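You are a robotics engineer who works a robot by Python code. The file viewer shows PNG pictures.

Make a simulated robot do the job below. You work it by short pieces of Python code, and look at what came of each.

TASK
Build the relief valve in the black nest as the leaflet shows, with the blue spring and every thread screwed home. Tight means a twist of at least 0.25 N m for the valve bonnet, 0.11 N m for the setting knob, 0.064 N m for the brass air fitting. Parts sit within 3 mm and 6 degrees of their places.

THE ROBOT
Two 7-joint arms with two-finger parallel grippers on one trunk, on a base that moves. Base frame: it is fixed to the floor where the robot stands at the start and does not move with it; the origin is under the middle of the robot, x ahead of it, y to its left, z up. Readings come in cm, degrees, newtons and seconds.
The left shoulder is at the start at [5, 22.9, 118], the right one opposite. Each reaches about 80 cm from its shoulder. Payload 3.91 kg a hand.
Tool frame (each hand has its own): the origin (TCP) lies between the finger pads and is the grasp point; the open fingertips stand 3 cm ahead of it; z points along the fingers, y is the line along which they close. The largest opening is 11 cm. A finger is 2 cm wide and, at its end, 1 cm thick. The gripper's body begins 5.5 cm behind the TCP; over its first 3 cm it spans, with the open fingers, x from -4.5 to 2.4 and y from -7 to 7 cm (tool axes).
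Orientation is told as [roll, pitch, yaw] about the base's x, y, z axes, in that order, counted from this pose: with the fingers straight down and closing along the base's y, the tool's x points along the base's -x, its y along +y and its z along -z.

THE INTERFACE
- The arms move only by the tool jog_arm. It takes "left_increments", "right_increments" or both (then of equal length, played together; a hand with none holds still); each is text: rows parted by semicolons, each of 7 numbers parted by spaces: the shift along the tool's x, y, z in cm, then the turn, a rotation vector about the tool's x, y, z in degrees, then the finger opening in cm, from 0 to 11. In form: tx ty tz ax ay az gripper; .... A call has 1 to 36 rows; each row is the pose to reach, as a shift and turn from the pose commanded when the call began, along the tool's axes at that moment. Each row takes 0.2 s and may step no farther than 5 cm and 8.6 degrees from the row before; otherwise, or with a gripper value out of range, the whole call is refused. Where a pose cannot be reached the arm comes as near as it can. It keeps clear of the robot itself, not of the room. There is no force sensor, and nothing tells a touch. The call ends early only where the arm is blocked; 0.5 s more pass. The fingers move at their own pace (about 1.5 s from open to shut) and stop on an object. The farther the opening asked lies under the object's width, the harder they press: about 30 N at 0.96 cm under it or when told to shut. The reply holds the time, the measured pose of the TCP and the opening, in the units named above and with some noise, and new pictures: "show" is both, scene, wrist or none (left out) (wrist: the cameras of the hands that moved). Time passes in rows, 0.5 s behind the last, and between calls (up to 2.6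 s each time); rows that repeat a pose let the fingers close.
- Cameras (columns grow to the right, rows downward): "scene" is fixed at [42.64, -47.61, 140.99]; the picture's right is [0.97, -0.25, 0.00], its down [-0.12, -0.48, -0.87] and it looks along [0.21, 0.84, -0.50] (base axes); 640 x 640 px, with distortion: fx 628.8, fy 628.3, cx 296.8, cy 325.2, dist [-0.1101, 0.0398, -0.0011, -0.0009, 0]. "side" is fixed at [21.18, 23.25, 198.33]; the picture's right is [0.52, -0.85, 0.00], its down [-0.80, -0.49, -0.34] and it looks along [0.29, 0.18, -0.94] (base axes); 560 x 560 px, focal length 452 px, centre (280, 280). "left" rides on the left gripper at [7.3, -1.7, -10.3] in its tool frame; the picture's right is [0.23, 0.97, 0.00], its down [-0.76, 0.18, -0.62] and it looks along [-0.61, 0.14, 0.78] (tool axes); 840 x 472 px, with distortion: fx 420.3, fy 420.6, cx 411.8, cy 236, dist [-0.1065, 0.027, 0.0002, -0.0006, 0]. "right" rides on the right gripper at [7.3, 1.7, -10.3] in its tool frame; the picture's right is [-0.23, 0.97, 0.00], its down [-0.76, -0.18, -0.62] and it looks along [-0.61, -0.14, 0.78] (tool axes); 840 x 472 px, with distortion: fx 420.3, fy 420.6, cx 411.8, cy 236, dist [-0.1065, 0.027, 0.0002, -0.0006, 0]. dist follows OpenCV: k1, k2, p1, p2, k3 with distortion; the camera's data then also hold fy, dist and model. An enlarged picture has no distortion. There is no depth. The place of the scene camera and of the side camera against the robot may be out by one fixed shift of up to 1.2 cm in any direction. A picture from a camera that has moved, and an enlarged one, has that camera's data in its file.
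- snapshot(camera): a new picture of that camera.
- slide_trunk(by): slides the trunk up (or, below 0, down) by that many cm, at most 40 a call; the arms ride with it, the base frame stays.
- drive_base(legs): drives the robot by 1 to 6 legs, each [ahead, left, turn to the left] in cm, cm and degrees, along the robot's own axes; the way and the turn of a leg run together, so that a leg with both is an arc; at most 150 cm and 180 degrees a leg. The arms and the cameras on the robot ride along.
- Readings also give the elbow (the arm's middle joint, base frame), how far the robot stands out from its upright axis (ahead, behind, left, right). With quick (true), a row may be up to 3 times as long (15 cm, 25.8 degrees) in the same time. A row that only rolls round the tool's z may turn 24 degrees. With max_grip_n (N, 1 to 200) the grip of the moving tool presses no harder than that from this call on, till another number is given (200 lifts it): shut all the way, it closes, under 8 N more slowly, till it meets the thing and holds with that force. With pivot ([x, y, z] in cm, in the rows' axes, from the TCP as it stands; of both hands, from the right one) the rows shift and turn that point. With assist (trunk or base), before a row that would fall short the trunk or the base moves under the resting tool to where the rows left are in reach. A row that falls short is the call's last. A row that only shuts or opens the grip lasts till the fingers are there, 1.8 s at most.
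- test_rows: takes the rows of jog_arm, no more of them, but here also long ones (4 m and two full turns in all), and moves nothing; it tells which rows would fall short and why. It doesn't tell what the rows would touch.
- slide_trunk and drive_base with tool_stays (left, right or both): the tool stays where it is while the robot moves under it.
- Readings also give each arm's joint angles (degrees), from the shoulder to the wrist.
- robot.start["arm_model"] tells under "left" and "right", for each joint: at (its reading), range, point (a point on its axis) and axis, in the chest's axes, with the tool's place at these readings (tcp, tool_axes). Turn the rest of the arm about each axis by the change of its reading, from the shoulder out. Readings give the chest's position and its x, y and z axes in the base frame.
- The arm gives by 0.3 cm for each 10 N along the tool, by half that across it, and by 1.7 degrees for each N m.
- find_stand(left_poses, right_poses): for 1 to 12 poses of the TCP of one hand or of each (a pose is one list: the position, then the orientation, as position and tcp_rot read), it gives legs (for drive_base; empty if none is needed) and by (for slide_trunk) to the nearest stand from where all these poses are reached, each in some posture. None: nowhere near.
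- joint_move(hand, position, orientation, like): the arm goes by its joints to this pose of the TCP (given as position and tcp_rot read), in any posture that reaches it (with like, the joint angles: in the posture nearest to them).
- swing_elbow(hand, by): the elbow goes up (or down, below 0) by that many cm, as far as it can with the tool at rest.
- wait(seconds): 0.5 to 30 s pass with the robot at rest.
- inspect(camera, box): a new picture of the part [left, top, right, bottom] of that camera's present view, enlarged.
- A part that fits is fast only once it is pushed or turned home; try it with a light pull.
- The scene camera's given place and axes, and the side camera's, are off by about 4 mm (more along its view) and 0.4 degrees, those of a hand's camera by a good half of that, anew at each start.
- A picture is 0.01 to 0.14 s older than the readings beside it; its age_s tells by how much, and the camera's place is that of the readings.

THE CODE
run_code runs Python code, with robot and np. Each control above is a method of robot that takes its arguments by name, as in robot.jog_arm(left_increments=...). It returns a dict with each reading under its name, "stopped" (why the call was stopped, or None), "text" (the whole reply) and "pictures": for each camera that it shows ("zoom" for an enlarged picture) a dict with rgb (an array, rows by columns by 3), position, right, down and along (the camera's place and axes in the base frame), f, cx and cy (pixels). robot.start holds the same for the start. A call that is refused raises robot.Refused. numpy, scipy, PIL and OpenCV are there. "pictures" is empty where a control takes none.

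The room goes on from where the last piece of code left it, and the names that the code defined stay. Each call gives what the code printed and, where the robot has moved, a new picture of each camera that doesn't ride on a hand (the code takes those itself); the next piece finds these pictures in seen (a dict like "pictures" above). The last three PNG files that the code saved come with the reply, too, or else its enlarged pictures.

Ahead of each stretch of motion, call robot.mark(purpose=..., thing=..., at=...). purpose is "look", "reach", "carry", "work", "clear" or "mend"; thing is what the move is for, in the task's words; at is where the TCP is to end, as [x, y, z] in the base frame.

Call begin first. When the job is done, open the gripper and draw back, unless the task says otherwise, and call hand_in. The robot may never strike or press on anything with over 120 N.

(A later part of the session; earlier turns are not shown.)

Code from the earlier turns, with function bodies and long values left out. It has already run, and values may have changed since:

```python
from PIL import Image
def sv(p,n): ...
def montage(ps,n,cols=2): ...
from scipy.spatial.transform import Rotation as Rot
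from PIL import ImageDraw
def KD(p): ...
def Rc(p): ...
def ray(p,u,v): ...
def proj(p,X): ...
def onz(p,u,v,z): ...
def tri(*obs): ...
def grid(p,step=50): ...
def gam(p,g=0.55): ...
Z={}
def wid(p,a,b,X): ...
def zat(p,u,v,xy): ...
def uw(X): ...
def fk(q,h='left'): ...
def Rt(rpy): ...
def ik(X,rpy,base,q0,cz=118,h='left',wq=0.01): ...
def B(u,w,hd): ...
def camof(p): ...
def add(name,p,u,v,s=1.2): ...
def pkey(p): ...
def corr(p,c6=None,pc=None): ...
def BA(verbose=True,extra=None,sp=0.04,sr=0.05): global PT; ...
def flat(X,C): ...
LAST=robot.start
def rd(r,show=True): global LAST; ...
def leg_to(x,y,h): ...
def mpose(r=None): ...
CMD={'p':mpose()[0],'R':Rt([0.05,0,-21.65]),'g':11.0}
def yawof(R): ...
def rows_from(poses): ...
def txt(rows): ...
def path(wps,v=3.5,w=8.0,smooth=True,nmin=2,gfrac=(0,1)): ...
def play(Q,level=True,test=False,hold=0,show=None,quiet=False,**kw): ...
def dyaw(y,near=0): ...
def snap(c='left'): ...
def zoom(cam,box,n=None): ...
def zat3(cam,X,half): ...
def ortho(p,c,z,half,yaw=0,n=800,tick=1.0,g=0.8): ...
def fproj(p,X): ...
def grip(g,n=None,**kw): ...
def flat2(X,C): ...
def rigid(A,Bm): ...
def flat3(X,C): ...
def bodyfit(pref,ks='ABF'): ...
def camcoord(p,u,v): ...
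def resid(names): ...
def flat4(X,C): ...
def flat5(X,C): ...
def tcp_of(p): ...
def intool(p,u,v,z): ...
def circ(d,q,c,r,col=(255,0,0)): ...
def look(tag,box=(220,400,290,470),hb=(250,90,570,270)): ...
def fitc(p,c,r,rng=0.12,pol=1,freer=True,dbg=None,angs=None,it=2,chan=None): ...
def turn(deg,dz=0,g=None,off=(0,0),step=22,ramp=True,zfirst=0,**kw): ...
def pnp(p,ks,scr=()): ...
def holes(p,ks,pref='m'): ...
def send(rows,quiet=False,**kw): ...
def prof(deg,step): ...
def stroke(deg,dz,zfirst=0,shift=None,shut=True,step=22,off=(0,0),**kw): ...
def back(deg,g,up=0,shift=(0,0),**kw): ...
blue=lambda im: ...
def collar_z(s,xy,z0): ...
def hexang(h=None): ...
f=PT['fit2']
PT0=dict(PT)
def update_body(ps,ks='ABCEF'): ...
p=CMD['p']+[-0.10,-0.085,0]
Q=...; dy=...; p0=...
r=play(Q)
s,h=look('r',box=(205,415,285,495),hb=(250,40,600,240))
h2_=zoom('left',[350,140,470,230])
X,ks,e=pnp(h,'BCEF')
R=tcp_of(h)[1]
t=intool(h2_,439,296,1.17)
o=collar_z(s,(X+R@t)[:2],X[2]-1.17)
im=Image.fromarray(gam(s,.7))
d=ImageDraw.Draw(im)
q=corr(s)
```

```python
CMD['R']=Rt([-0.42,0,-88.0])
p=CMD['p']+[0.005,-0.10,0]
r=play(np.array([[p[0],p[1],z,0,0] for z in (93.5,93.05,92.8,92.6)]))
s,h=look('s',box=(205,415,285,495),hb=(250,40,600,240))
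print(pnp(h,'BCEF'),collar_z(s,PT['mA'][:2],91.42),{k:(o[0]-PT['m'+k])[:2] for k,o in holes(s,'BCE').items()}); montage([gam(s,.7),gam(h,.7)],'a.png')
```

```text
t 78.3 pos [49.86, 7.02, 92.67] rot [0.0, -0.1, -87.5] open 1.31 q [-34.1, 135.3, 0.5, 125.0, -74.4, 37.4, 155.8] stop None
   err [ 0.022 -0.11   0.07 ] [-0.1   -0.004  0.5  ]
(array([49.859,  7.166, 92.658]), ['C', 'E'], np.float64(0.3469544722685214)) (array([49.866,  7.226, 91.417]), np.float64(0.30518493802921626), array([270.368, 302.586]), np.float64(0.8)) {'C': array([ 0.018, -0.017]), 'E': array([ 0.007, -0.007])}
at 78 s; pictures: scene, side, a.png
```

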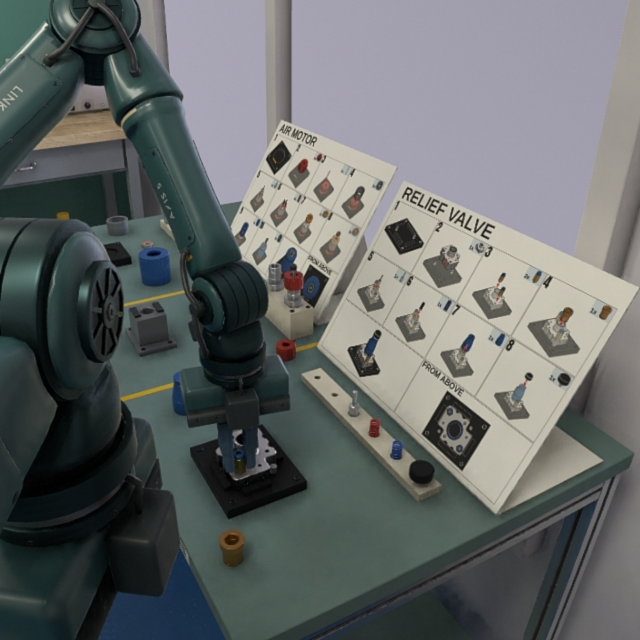

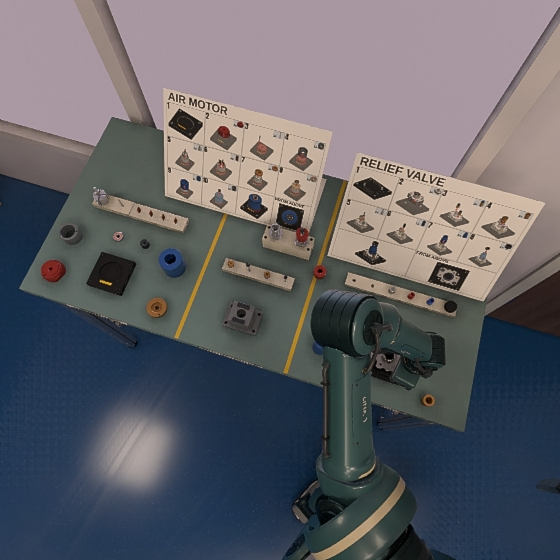

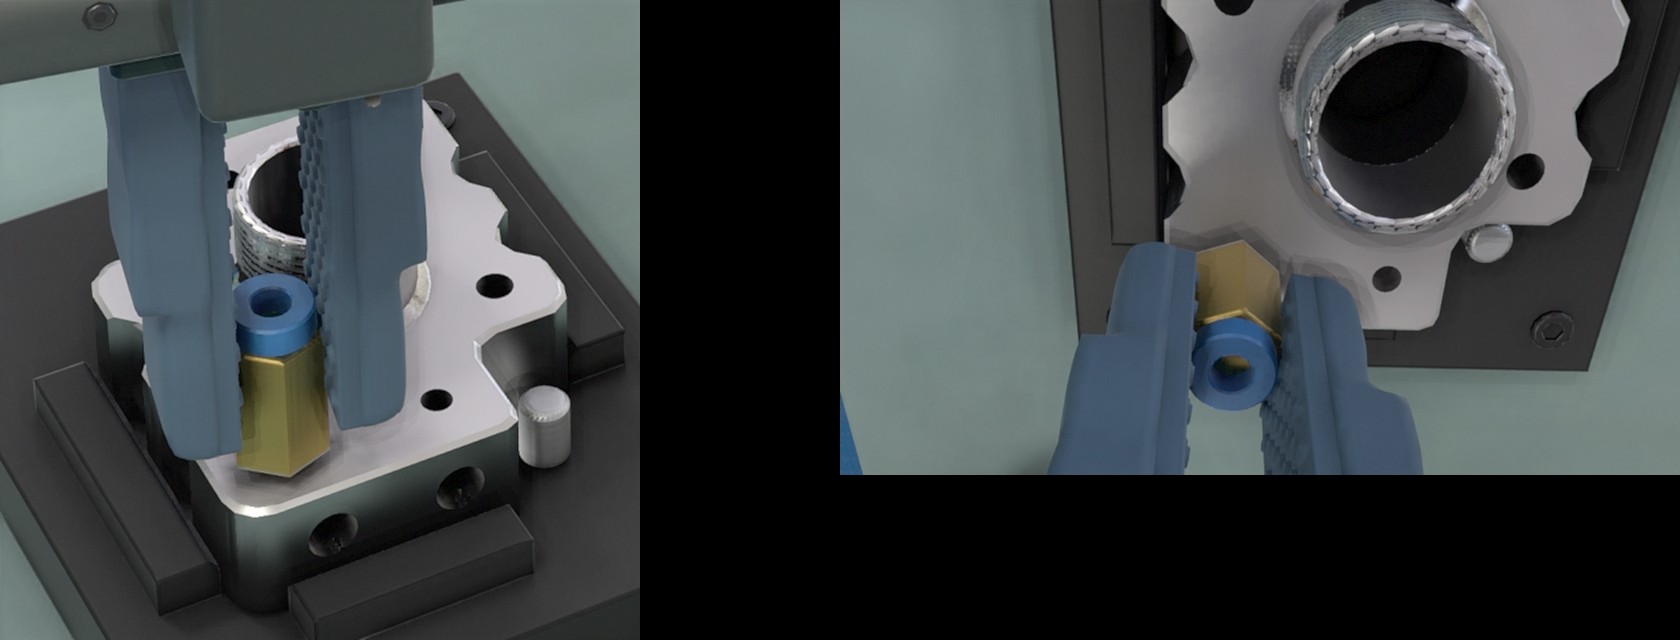

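```python
robot.mark(purpose='work',thing='second brass air fitting',at=[49.85,7.22,92.3])
r=stroke(314,0.09,0.10,shut=False,off=(0.05,0),max_grip_n=14)
BX=(205,415,285,495);HB=(250,40,600,240)
if not r['stopped'] and r['left_opening']<1.36:
    r=back(300,1.95,up=0.06,shift=(0.04,0))
s,h=look('t',box=BX,hb=HB); update_body([s],'BCE')
X,ks,e=pnp(h,'BCEF'); print(X,ks,e,CMD['p'],'A in tool',tcp_of(h)[1].T@(PT['mA']-X)); print(collar_z(s,PT['mA'][:2],91.33)); montage([gam(s,.7),gam(h,.7)],'a.png')
```

```text
t 82.1 pos [49.94, 7.16, 92.62] rot [-0.1, -0.2, -42.2] open 1.32 q [-38.1, 117.7, 13.6, 124.7, -86.3, 55.3, -154.8] stop None
   err [0.067 0.013 0.21 ] [-0.208 -0.081 -0.2  ]
t 85.7 pos [49.84, 7.23, 92.5] rot [0.4, 0.0, -101.9] open 1.91 q [-34.8, 132.7, 1.9, 125.0, -77.7, 39.4, 143.4] stop None
   err [-0.004  0.056  0.03 ] [-0.083 -0.391  0.1  ]
body turn -0.07012845279967468 centre [51.246 10.701 90.356] 2
[49.922  7.188 92.446] ['B', 'C', 'E'] 0.3740886729730164 [49.844  7.174 92.47 ] A in tool [-0.044 -0.076  4.009]
(array([49.87 ,  7.151, 91.347]), np.float64(0.30467938185909127), array([271.682, 309.499]), np.float64(0.8666666666666667))
at 86 s; pictures: scene, side, a.png
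```

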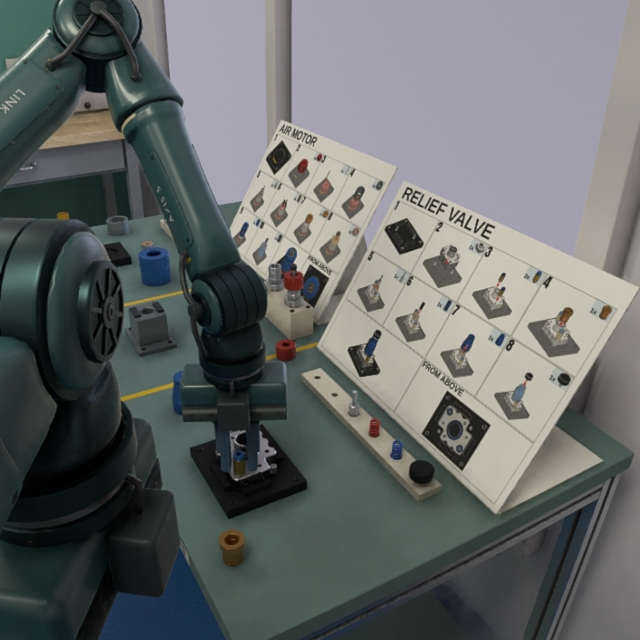

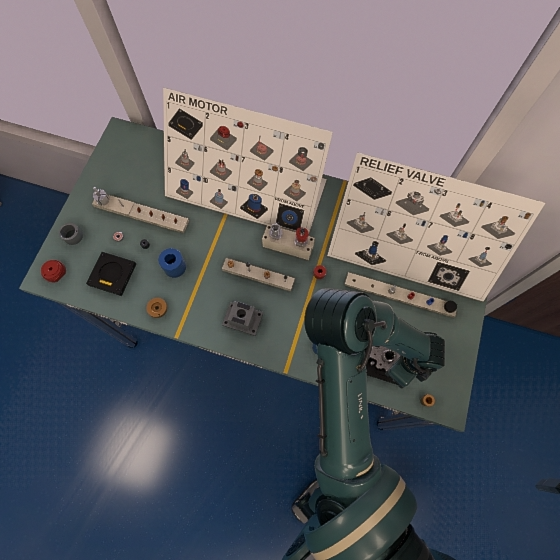

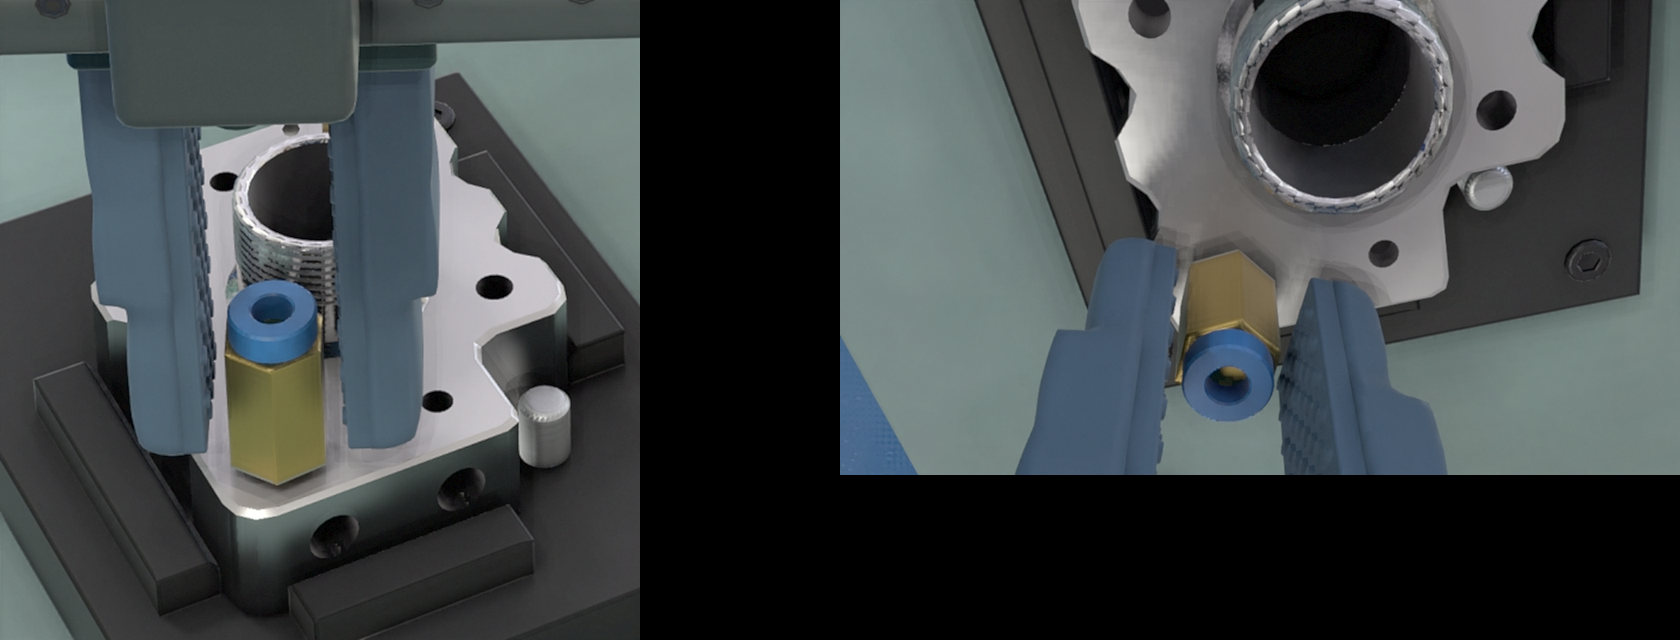

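```python
for i in range(2):
    r=stroke(300,0.083,0.05,shift=(-0.03,-0.03) if i==0 else None)
    if r['stopped'] or r['left_opening']>1.36: break
    r=back(300,1.95,up=0.05)
    s,h=look('t',box=BX,hb=HB); update_body([s],'BCEF')
    X,ks,e=pnp(h,'BCEF'); print(X,ks,e,CMD['p'],'A in tool',tcp_of(h)[1].T@(PT['mA']-X)); print(collar_z(s,PT['mA'][:2],91.22))
montage([gam(s,.7),gam(h,.7)],'a.png')
```

```text
t 90.0 pos [49.87, 7.12, 92.38] rot [-0.1, -0.1, -41.9] open 1.34 q [-38.5, 117.9, 13.2, 124.8, -86.8, 54.6, -154.2] stop None
   err [ 0.062 -0.03   0.043] [-0.141 -0.008  0.1  ]
t 93.4 pos [49.84, 7.11, 92.42] rot [0.2, 0.0, -101.7] open 1.96 q [-35.0, 132.0, 2.4, 125.0, -78.1, 40.2, 143.8] stop None
   err [ 0.032 -0.04   0.033] [-0.041 -0.196  0.3  ]
body turn -0.0528446671013109 centre [51.283 10.766 90.356] 3
[49.844  7.191 92.395] ['B', 'C', 'E'] 0.3939565188301799 [49.808  7.15  92.387] A in tool [0.038 0.038 3.959]
(array([49.91 ,  7.215, 91.262]), np.float64(0.30497838722156706), array([273.86 , 310.617]), np.float64(0.9555555555555556))
t 97.7 pos [49.91, 7.2, 92.45] rot [-0.1, 0.1, -41.9] open 1.34 q [-38.7, 118.2, 13.3, 124.7, -86.6, 54.5, -154.1] stop None
   err [0.102 0.05  0.196] [-0.008  0.141  0.1  ]
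t 101.3 pos [49.88, 7.21, 92.43] rot [0.4, 0.1, -101.8] open 1.93 q [-34.9, 131.6, 2.8, 125.1, -78.7, 40.7, 144.2] stop None
   err [0.072 0.06  0.126] [ 0.015 -0.412  0.2  ]
body turn -0.07259666814627254 centre [51.221 10.7   90.356] 3
[49.881  7.153 92.305] ['B', 'C', 'E'] 0.2561148854245232 [49.808  7.15  92.304] A in tool [-0.017 -0.064  3.869]
(array([49.847,  7.149, 91.178]), np.float64(0.3032020965070402), array([270.637, 318.638]), np.float64(1.0))
at 101 s; pictures: scene, side, a.png
```

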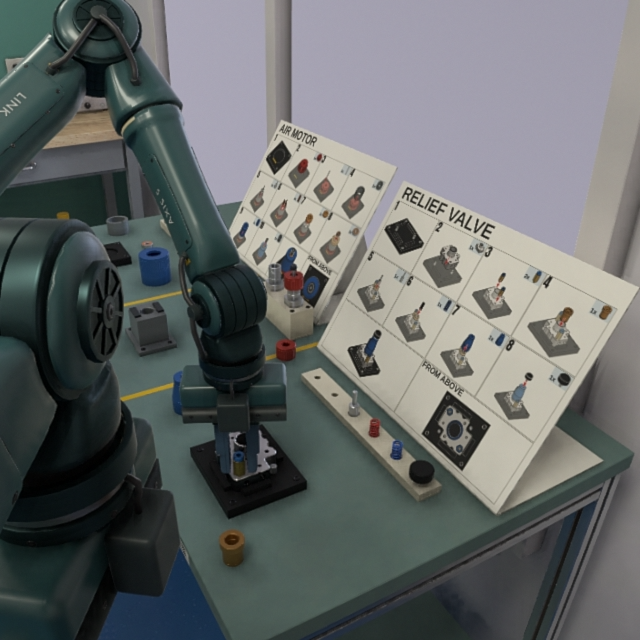

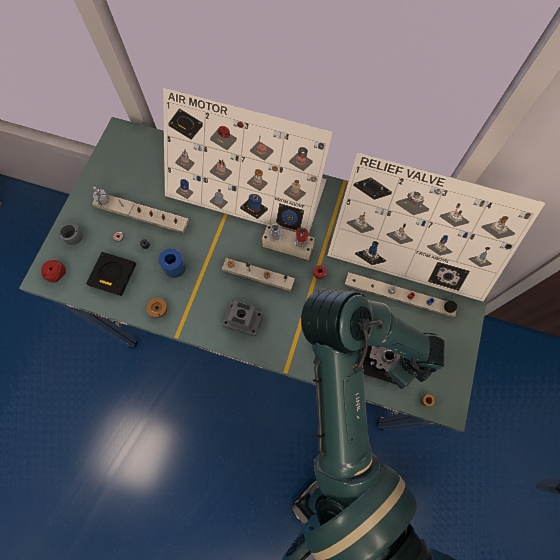

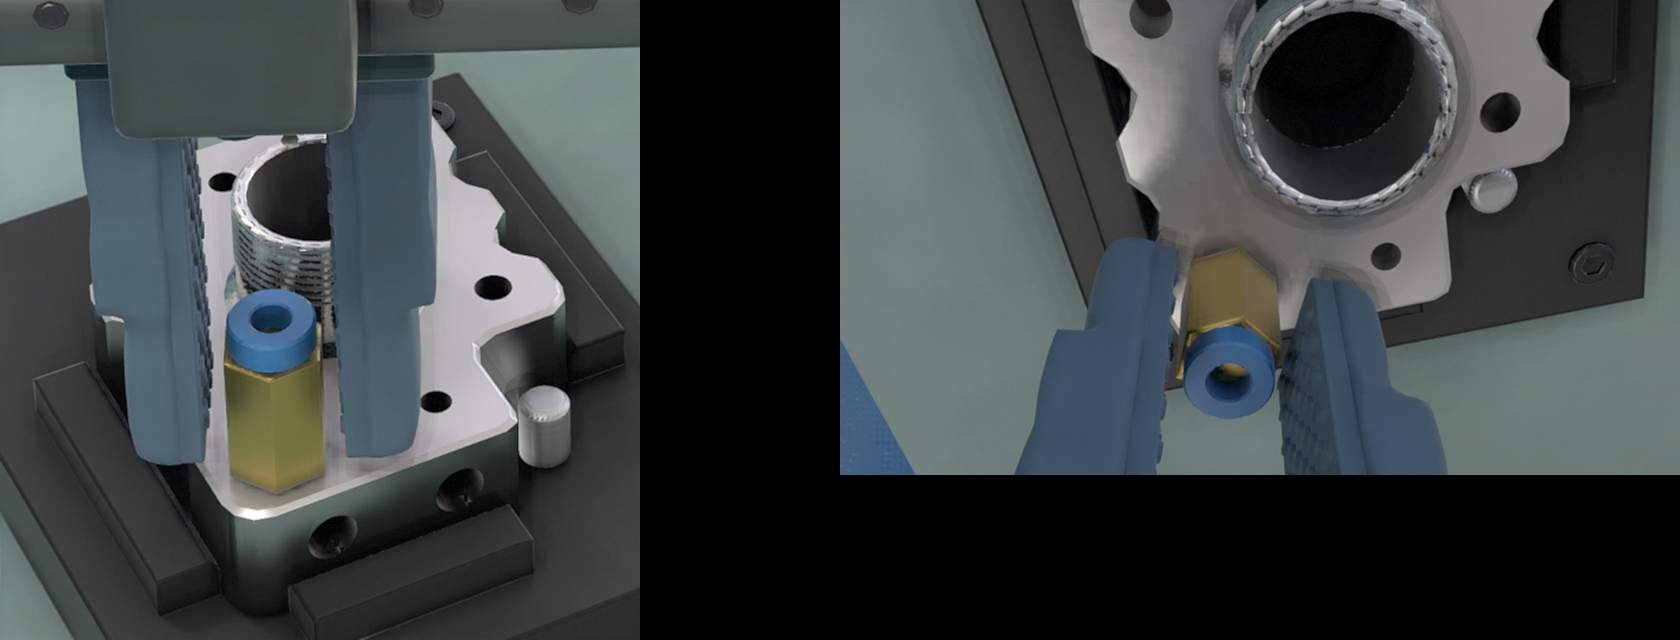

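```python
r=stroke(155,0.04,0.02); tot=155
while r['left_opening']<1.37 and not r['stopped'] and tot<290:
    r=stroke(30,0.008,shut=False,step=15); tot+=30
print(tot)
s,h=look('u',box=BX,hb=HB); update_body([s],'BCEF'); print(collar_z(s,PT['mA'][:2],91.15))
montage([gam(s,.7),gam(hexang(),.7)],'a.png')
Z['st1']=zoom('scene',[200,515,265,580]); Z['st2']=zoom('side',[408,380,448,420]); montage([gam(Z['st1'],.7),gam(Z['st2'],.7)],'b.png')
```

```text
t 104.2 pos [49.74, 7.25, 92.28] rot [-0.1, 0.0, 103.1] open 1.32 q [-36.9, 121.4, 10.0, 124.8, -84.8, 51.2, -9.5] stop None
   err [-0.068  0.1    0.036] [ 0.023 -0.097  0.1  ]
t 105.1 pos [49.81, 7.12, 92.42] rot [-0.3, 0.3, 73.5] open 1.51 q [-37.0, 120.1, 10.6, 125.1, -85.7, 52.0, -38.9] stop None
   err [ 0.002 -0.03   0.184] [-0.374 -0.201  0.501]
185
body turn -0.0919796940724951 centre [51.245 10.673 90.356] 3
(array([49.829,  7.129, 91.183]), np.float64(0.3044589054041704), array([269.668, 319.485]), np.float64(0.9333333333333333))
at 105 s; pictures: scene, side, a.png, b.png
```

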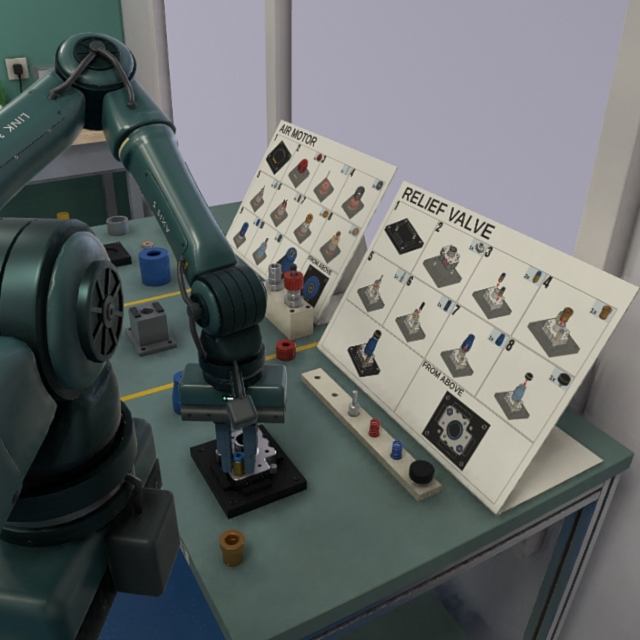

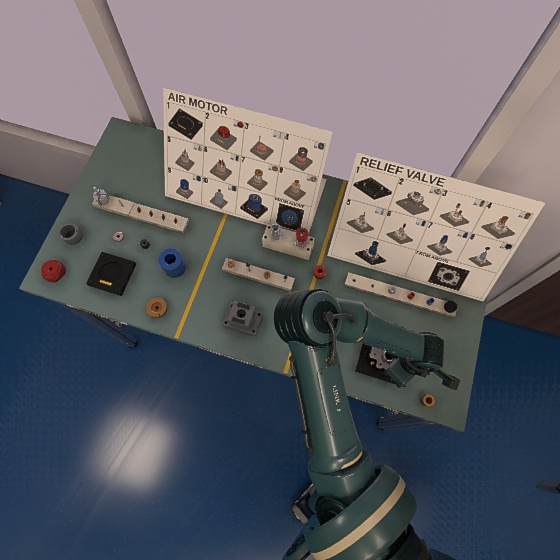

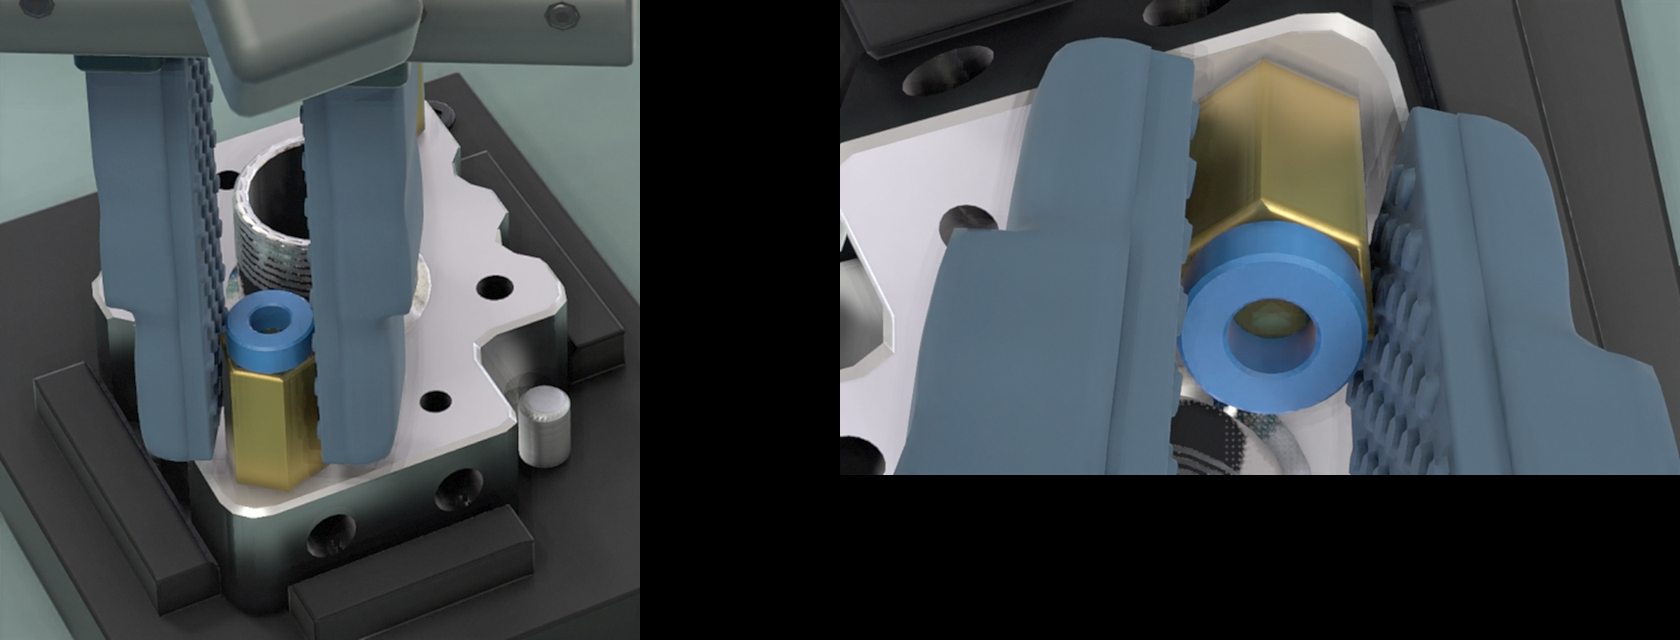

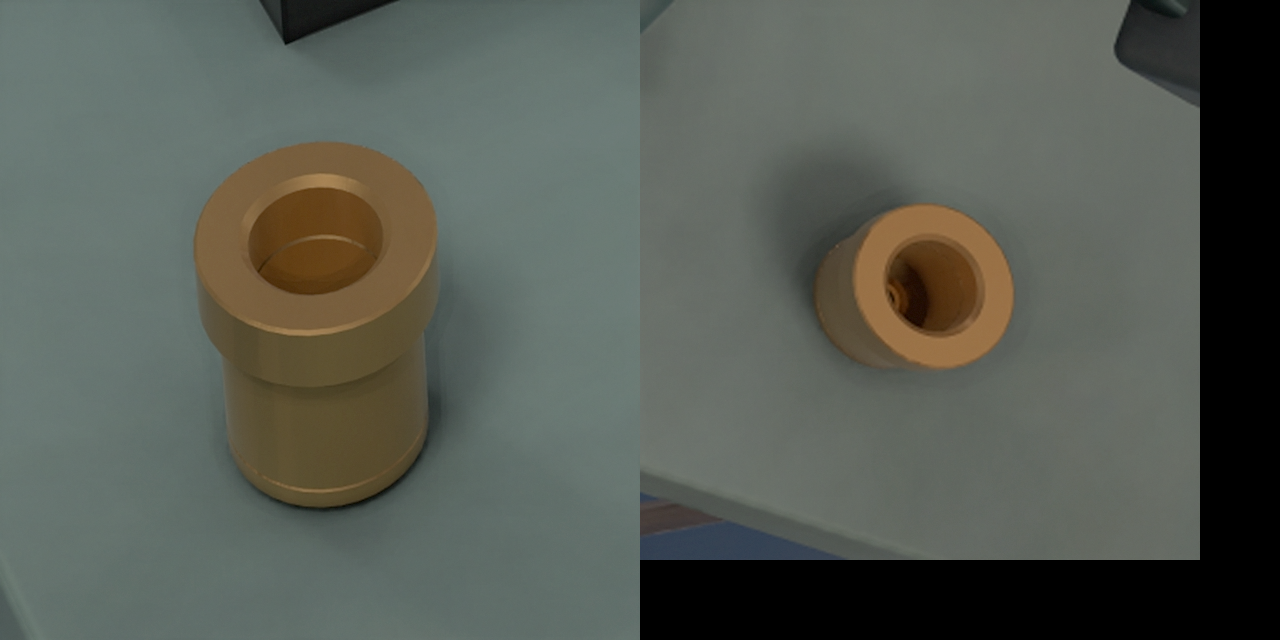

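```python
q=corr(Z['st1']); S=PT['seat']; tdir=(S-q['position'])[:2]; tdir/=np.linalg.norm(tdir)
print('flange bottom',zat(q,311,386,S[:2]-1.35*tdir),'bottom',zat(q,322,506,S[:2]-1.12*tdir),'step in bore',zat(q,326,238,S[:2]+.75*tdir),S)
robot.mark(purpose='clear',thing='second brass air fitting',at=[49.8,7.15,95.3])
r=grip(2.3,200)
robot.mark(purpose='reach',thing='bronze valve seat',at=[float(S[0]),float(S[1]),90.4])
p0=CMD['p'].copy()
Q=path([(p0+[0,0,2.7],0,2.3),(p0+[-.5,-2,3.4],0,3),([S[0],S[1]+.5,94],0,4.2),([S[0],S[1],92.2],0,4.2)],v=2)
print(play(Q,test=True)); r=play(Q)
h=zoom('left',[310,90,510,210]); Z['sa']=h
orange=lambda im:(im[...,0]-im[...,2])/(im.sum(2)+30)*30
o=fitc(h,S,1.33,.25,pol=-1); print(o); o2=fitc(h,o[0],.75,.15,pol=1); print(o2)
X,R=tcp_of(h); print(X,o[0]-X)
im=Image.fromarray(h['rgb']); circ(ImageDraw.Draw(im),corr(h),o[0],o[1]);circ(ImageDraw.Draw(im),corr(h),o2[0],o2[1]); im.save('a.png')
s=zoom('scene',[205,400,295,490]); Z['bs']=s; Z['bd']=zoom('side',[355,325,417,387]); montage([gam(s,.7),gam(Z['bd'],.7)],'b.png')
for p in (s,Z['bd']): print({k:(o_[0]-PT0['m'+k])[:2] for k,o_ in holes(p,'BCEF').items()})
```

```text
flange bottom [47.    -3.639 87.287] bottom [47.051 -3.413 85.035] step in bore [47.501 -1.581 87.191] [47.311 -2.315 88.092]
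t 105.7 pos [49.9, 7.03, 92.44] rot [-0.4, 0.2, 72.9] open 2.26 q [-37.2, 120.2, 10.9, 124.8, -85.5, 52.0, -39.5] stop None
   err [ 0.092 -0.12   0.204] [-0.308 -0.324 -0.099]
every row is in reach
t 108.2 pos [47.28, -2.32, 92.23] rot [-0.4, 0.2, 73.4] open 4.2 q [-51.4, 136.5, 27.6, 126.7, -85.2, 47.9, -19.1] stop None
   err [-0.031 -0.005  0.03 ] [-0.307 -0.325  0.401]
(array([47.275, -2.55 , 88.092]), np.float64(1.3019689432345434), array([432.313, 249.078]), np.float64(0.24444444444444444))
(array([47.31 , -2.481, 88.092]), np.float64(0.780042149762014), array([429.068, 255.66 ]), np.float64(0.32222222222222224))
[47.237 -2.354 92.132] [ 0.038 -0.196 -4.04 ]
{}
{'C': array([-0.049, -0.057])}
at 108 s; pictures: scene, side, a.png, b.png
```

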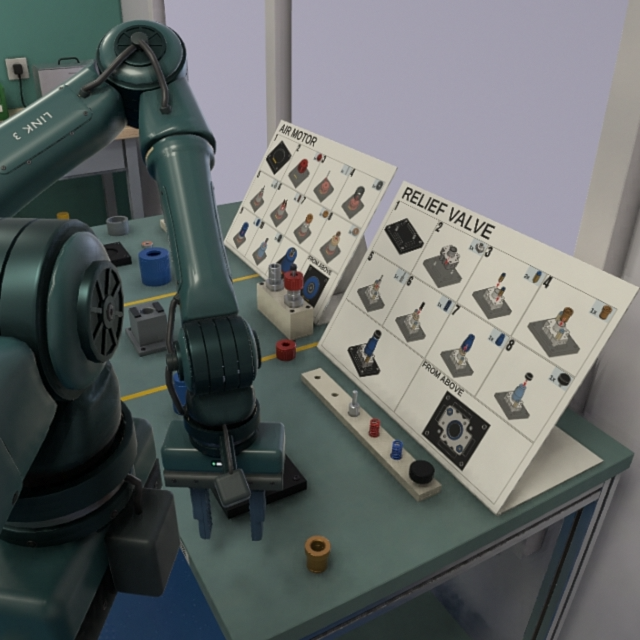

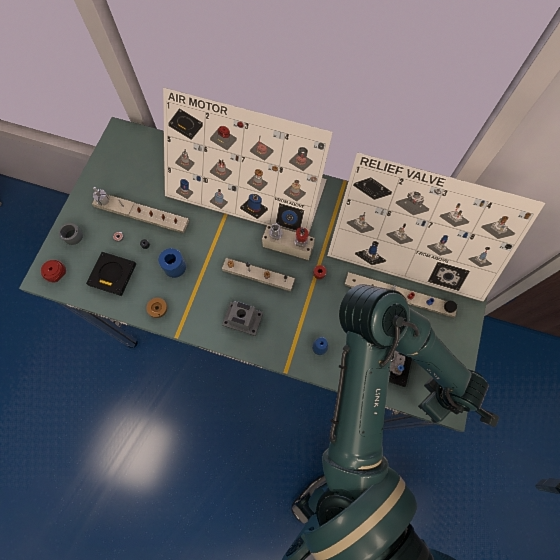

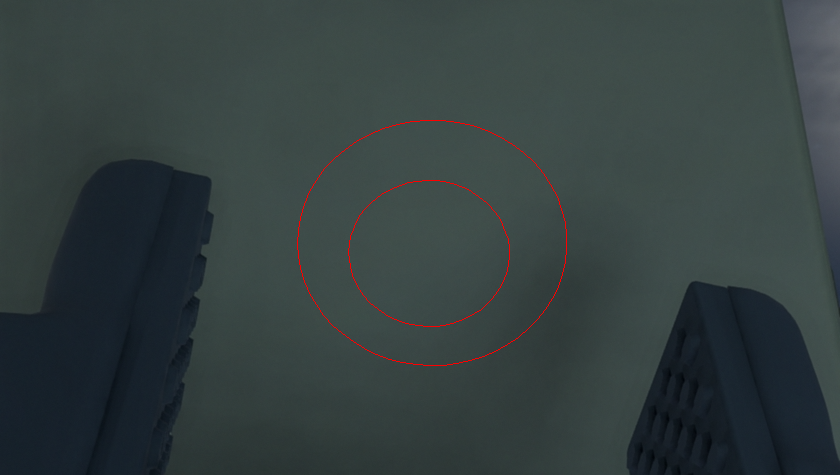

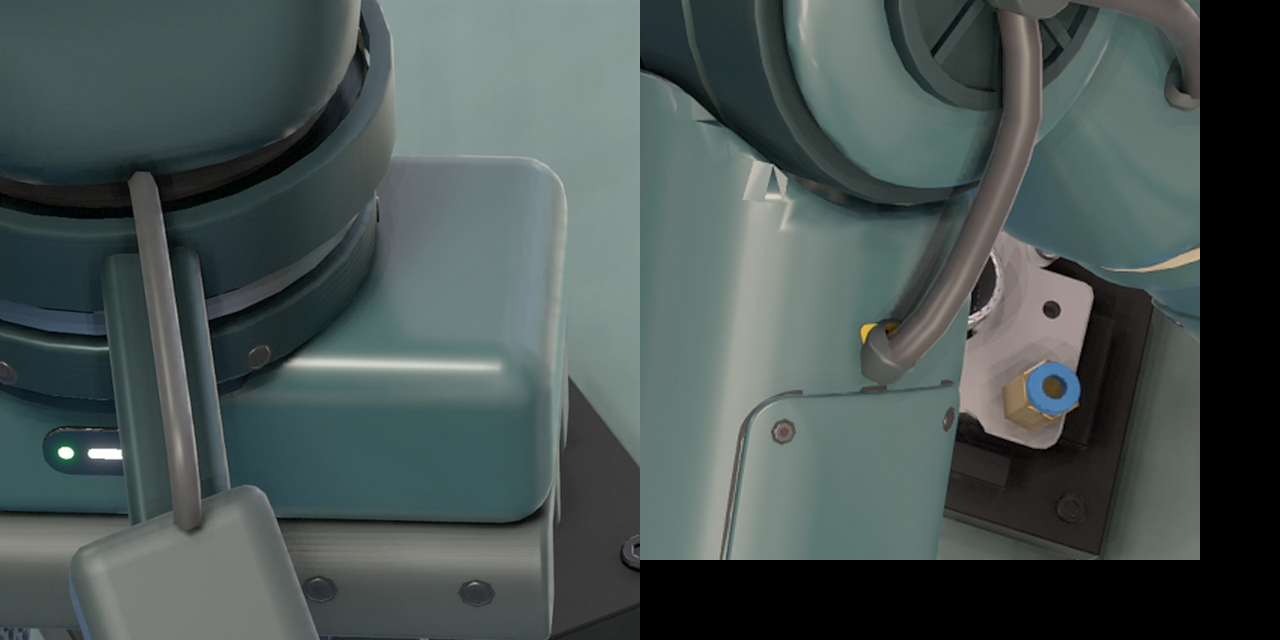

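```python
sv(snap(),'a.png')
Z['st3']=zoom('scene',[285,520,350,585]); Z['st4']=zoom('left',[0,0,280,160]); Z['rk']=zoom('scene',[290,345,450,505]); Z['sd']=zoom('side',[300,230,500,430])
montage([gam(Z[k],.7) for k in('st3','st4','rk','sd')],'b.png')
print(onz(corr(snap('scene')),317,545,88.09))
```

```text
[55.813 -5.252 88.09 ]
at 108 s; pictures: a.png, b.png
```

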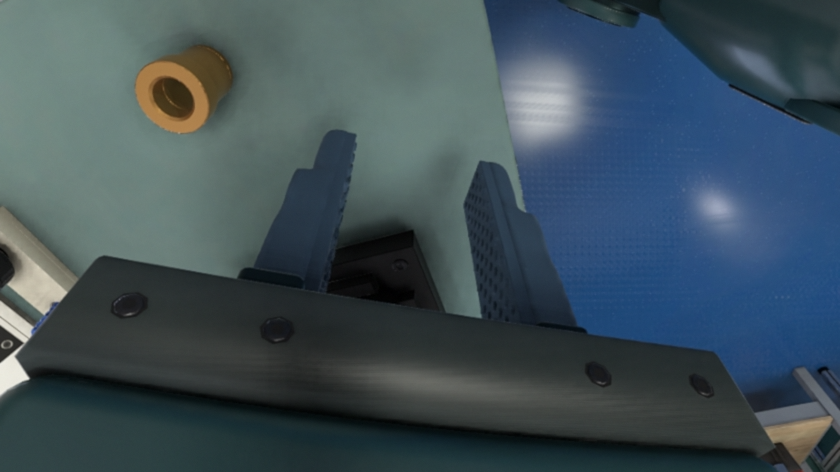

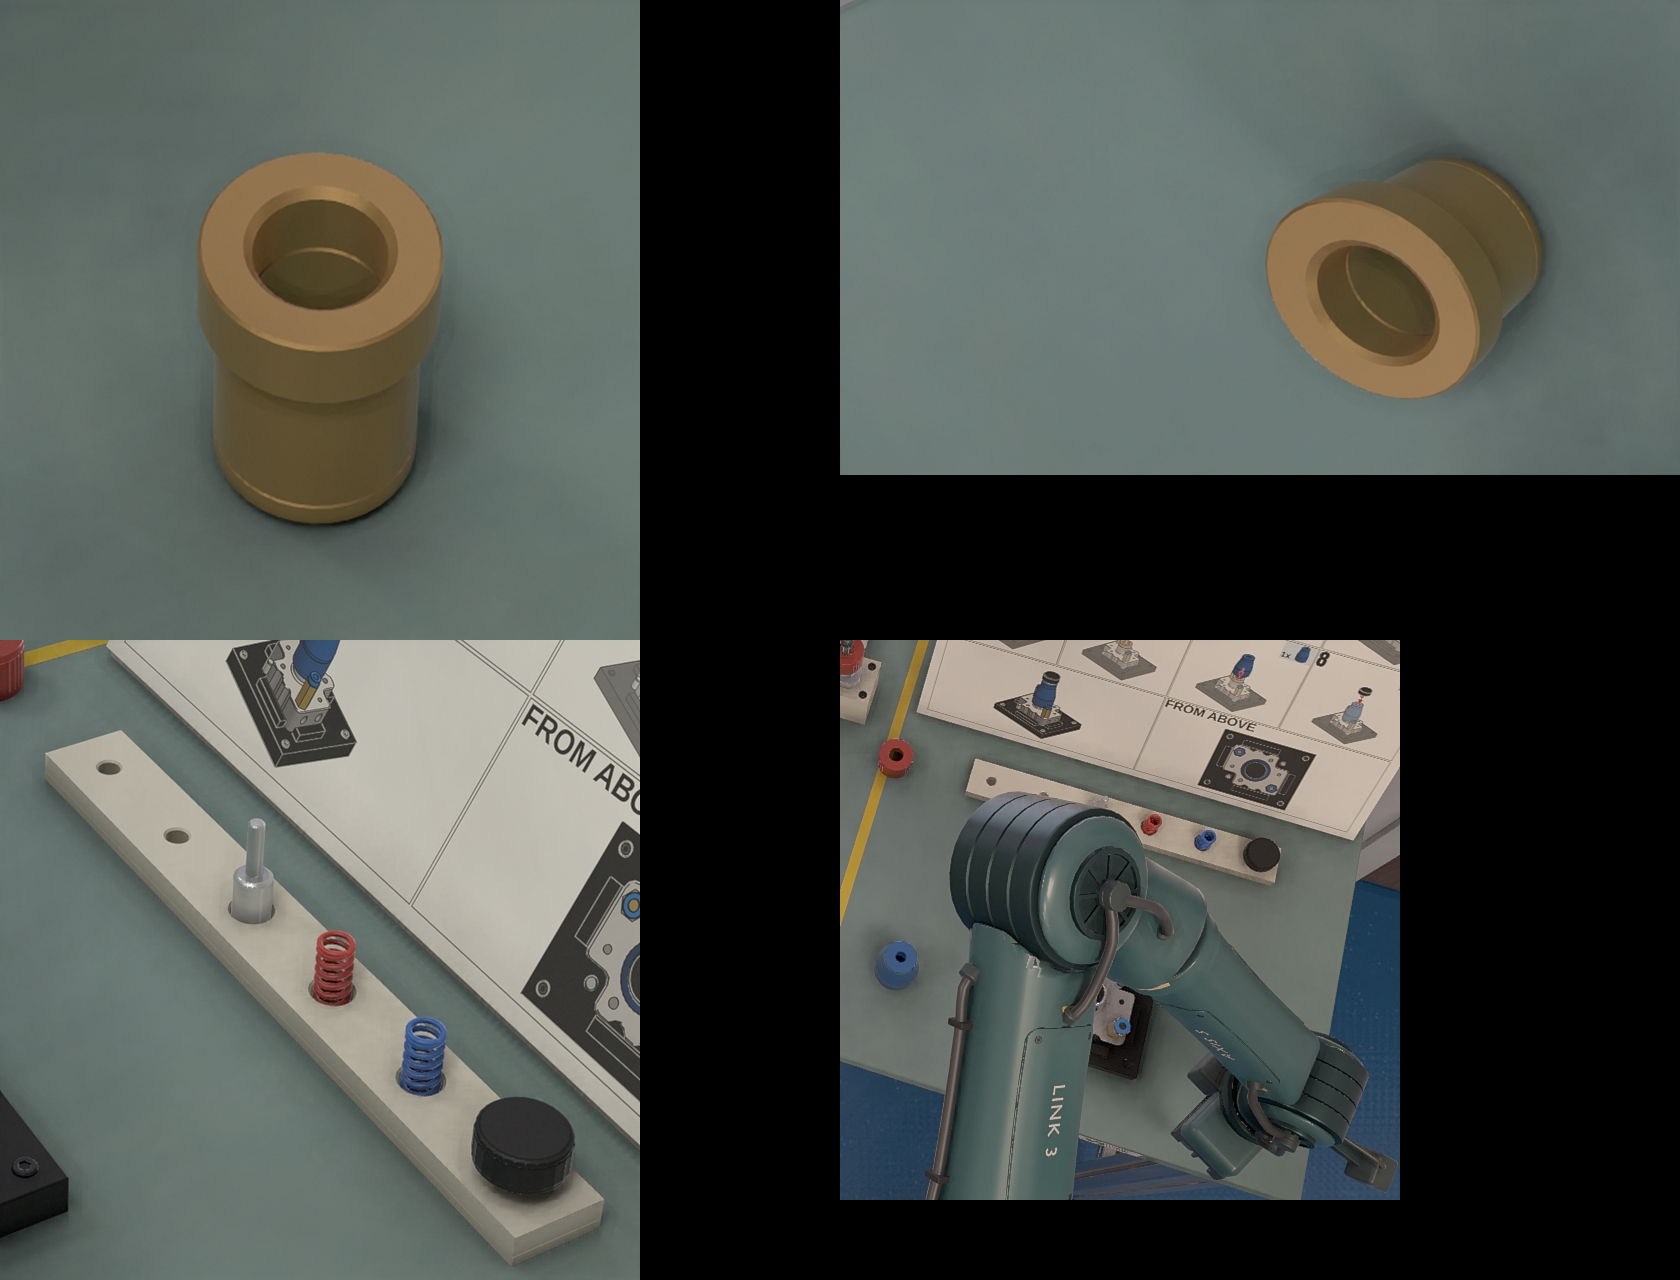

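```python
o=fitc(Z['st3'],[55.8,-5.25,88.07],1.32,.2,pol=-1); print(o)
S=o[0].copy(); S[2]=88.09
CMD['R']=Rot.from_rotvec(np.radians([-.2,-.25,.2])).as_matrix()@CMD['R']
robot.mark(purpose='reach',thing='bronze valve seat',at=[float(S[0]),float(S[1]),90.4])
p0=CMD['p'].copy()
r=play(path([((p0+[S[0],S[1],92.2])/2+[0,0,.8],0,4.2),([S[0],S[1],92.2],0,4.2)],v=2.2))
h=zoom('left',[310,90,510,210]); Z['sa']=h
o=fitc(h,S,1.32,.25,pol=-1); print(o)
X,R=tcp_of(h); print(X,o[0]-X)
im=Image.fromarray(h['rgb']); circ(ImageDraw.Draw(im),corr(h),o[0],o[1]); im.save('a.png')
s=zoom('scene',[205,400,295,490]); Z['bs']=s; Z['bd']=zoom('side',[355,325,417,387]); montage([gam(s,.7),gam(Z['bd'],.7)],'b.png')
for p in (s,Z['bd']): print({k:(o_[0]-PT0['m'+k])[:2] for k,o_ in holes(p,'BCEF').items()})
```

```text
(array([55.875, -5.3  , 88.07 ]), np.float64(1.3135894206587706), array([320.109, 247.207]), np.float64(0.7333333333333333))
t 109.9 pos [56.07, -5.26, 92.24] rot [0.2, 0.2, 73.4] open 4.2 q [-59.6, 141.8, 34.7, 105.4, -71.7, 51.8, -36.4] stop None
   err [0.195 0.04  0.04 ] [-0.134  0.249  0.2  ]
(array([55.943, -5.154, 88.09 ]), np.float64(1.3181842903978354), array([443.776, 268.744]), np.float64(0.6666666666666666))
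[56.053 -5.24  92.233] [-0.11   0.086 -4.143]
{'B': array([-0.008, -0.006]), 'C': array([-0.067, -0.061]), 'F': array([ 0.006, -0.021])}
{}
at 110 s; pictures: scene, side, a.png, b.png
```

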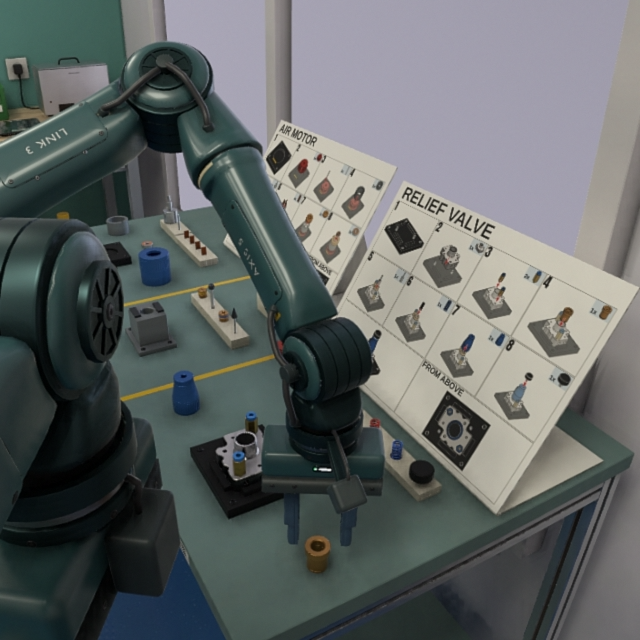

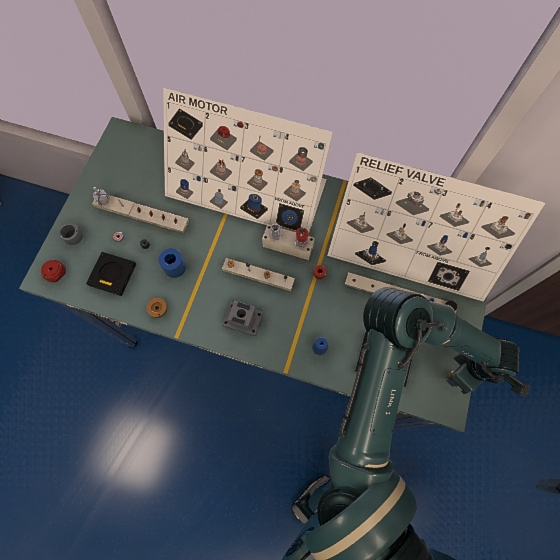

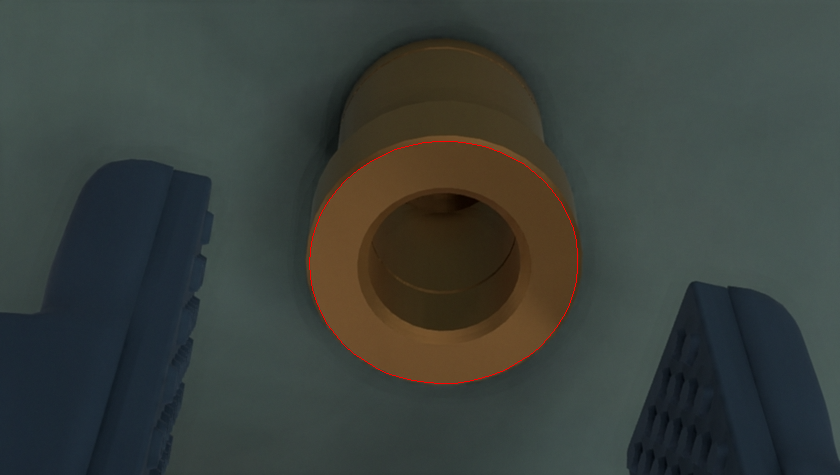

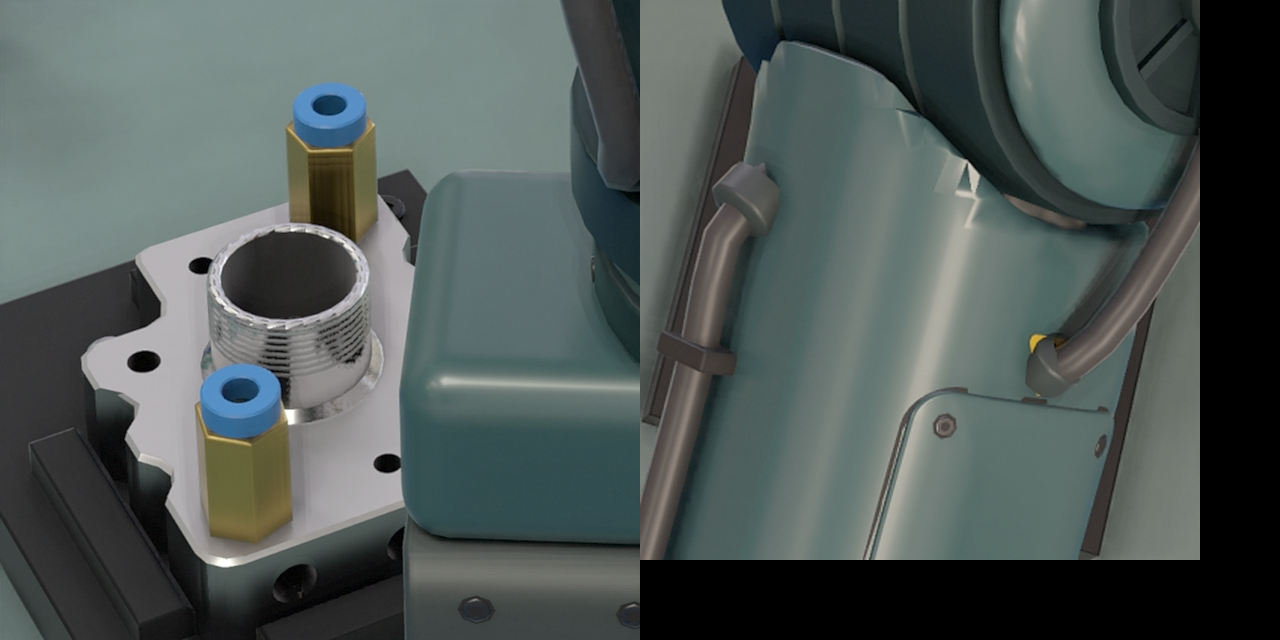

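```python
update_body([Z['bs']],'BCF')
p=CMD['p']+[-0.11,0.086,0]
r=play(np.array([[p[0],p[1],91.6,0,4.0],[p[0],p[1],90.8,0,3.8],[p[0],p[1],90.40,0,3.8]]),level=False)
r=grip(0,25)
Z['sb']=zoom('left',[320,100,520,220]); GS=LAST
N=PT['mN']
if 2.5<r['left_opening']<2.75:
    robot.mark(purpose='carry',thing='bronze valve seat',at=[float(N[0]),float(N[1]),93.6])
    p0=CMD['p'].copy()
    Q=path([(p0+[0,0,1.5],0,0),(p0+[-.6,3,6.0],0,0),([N[0]+1.5,N[1]-4,97.8],-2,0),([N[0],N[1],97.6],-4,0),([N[0],N[1],96.4],-4,0)],v=2.3)
    print(Q,play(Q,test=True)); r=play(Q)
    s,h=look('v',box=(205,385,295,475),hb=(250,40,600,240)); Z['sc']=zoom('left',[320,100,520,220])
    montage([gam(s,.7),gam(h,.7)],'a.png'); montage([gam(Z['sb'],.7),gam(Z['sc'],.7)],'b.png')
```

```text
body turn -0.7757816560908644 centre [51.255 10.717 90.356] 3
t 110.7 pos [55.9, -5.09, 90.37] rot [0.4, -0.4, 73.4] open 3.79 q [-61.8, 142.9, 33.7, 104.9, -73.3, 49.7, -35.0] stop None
   err [ 0.135  0.124 -0.03 ] [0.498 0.268 0.202]
t 111.5 pos [55.91, -5.06, 90.37] rot [0.2, 0.1, 73.4] open 2.64 q [-61.8, 142.5, 33.8, 104.9, -73.2, 49.4, -35.4] stop None
   err [ 0.145  0.154 -0.03 ] [-0.038  0.22   0.2  ]
[[55.765 -5.214 91.706  0.     0.   ]
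 [55.546 -4.121 93.541  0.     0.   ]
 [55.306 -2.92  95.341  0.     0.   ]
 [54.934 -1.358 96.534 -0.192  0.   ]
 [54.373  0.721 96.86  -0.657  0.   ]
 [53.812  2.799 97.186 -1.123  0.   ]
 [53.251  4.878 97.512 -1.588  0.   ]
 [52.667  6.952 97.788 -2.117  0.   ]
 [51.903  8.988 97.686 -3.136  0.   ]
 [51.255 10.717 97.271 -4.     0.   ]
 [51.255 10.717 96.4   -4.     0.   ]] every row is in reach
t 114.2 pos [51.16, 10.67, 96.52] rot [0.0, 0.0, 69.2] open 2.64 q [-24.6, 103.5, 12.7, 122.7, -86.1, 73.0, -52.9] stop None
   err [-0.095 -0.047  0.12 ] [0. 0. 0.]
at 114 s; pictures: scene, side, a.png, b.png
```

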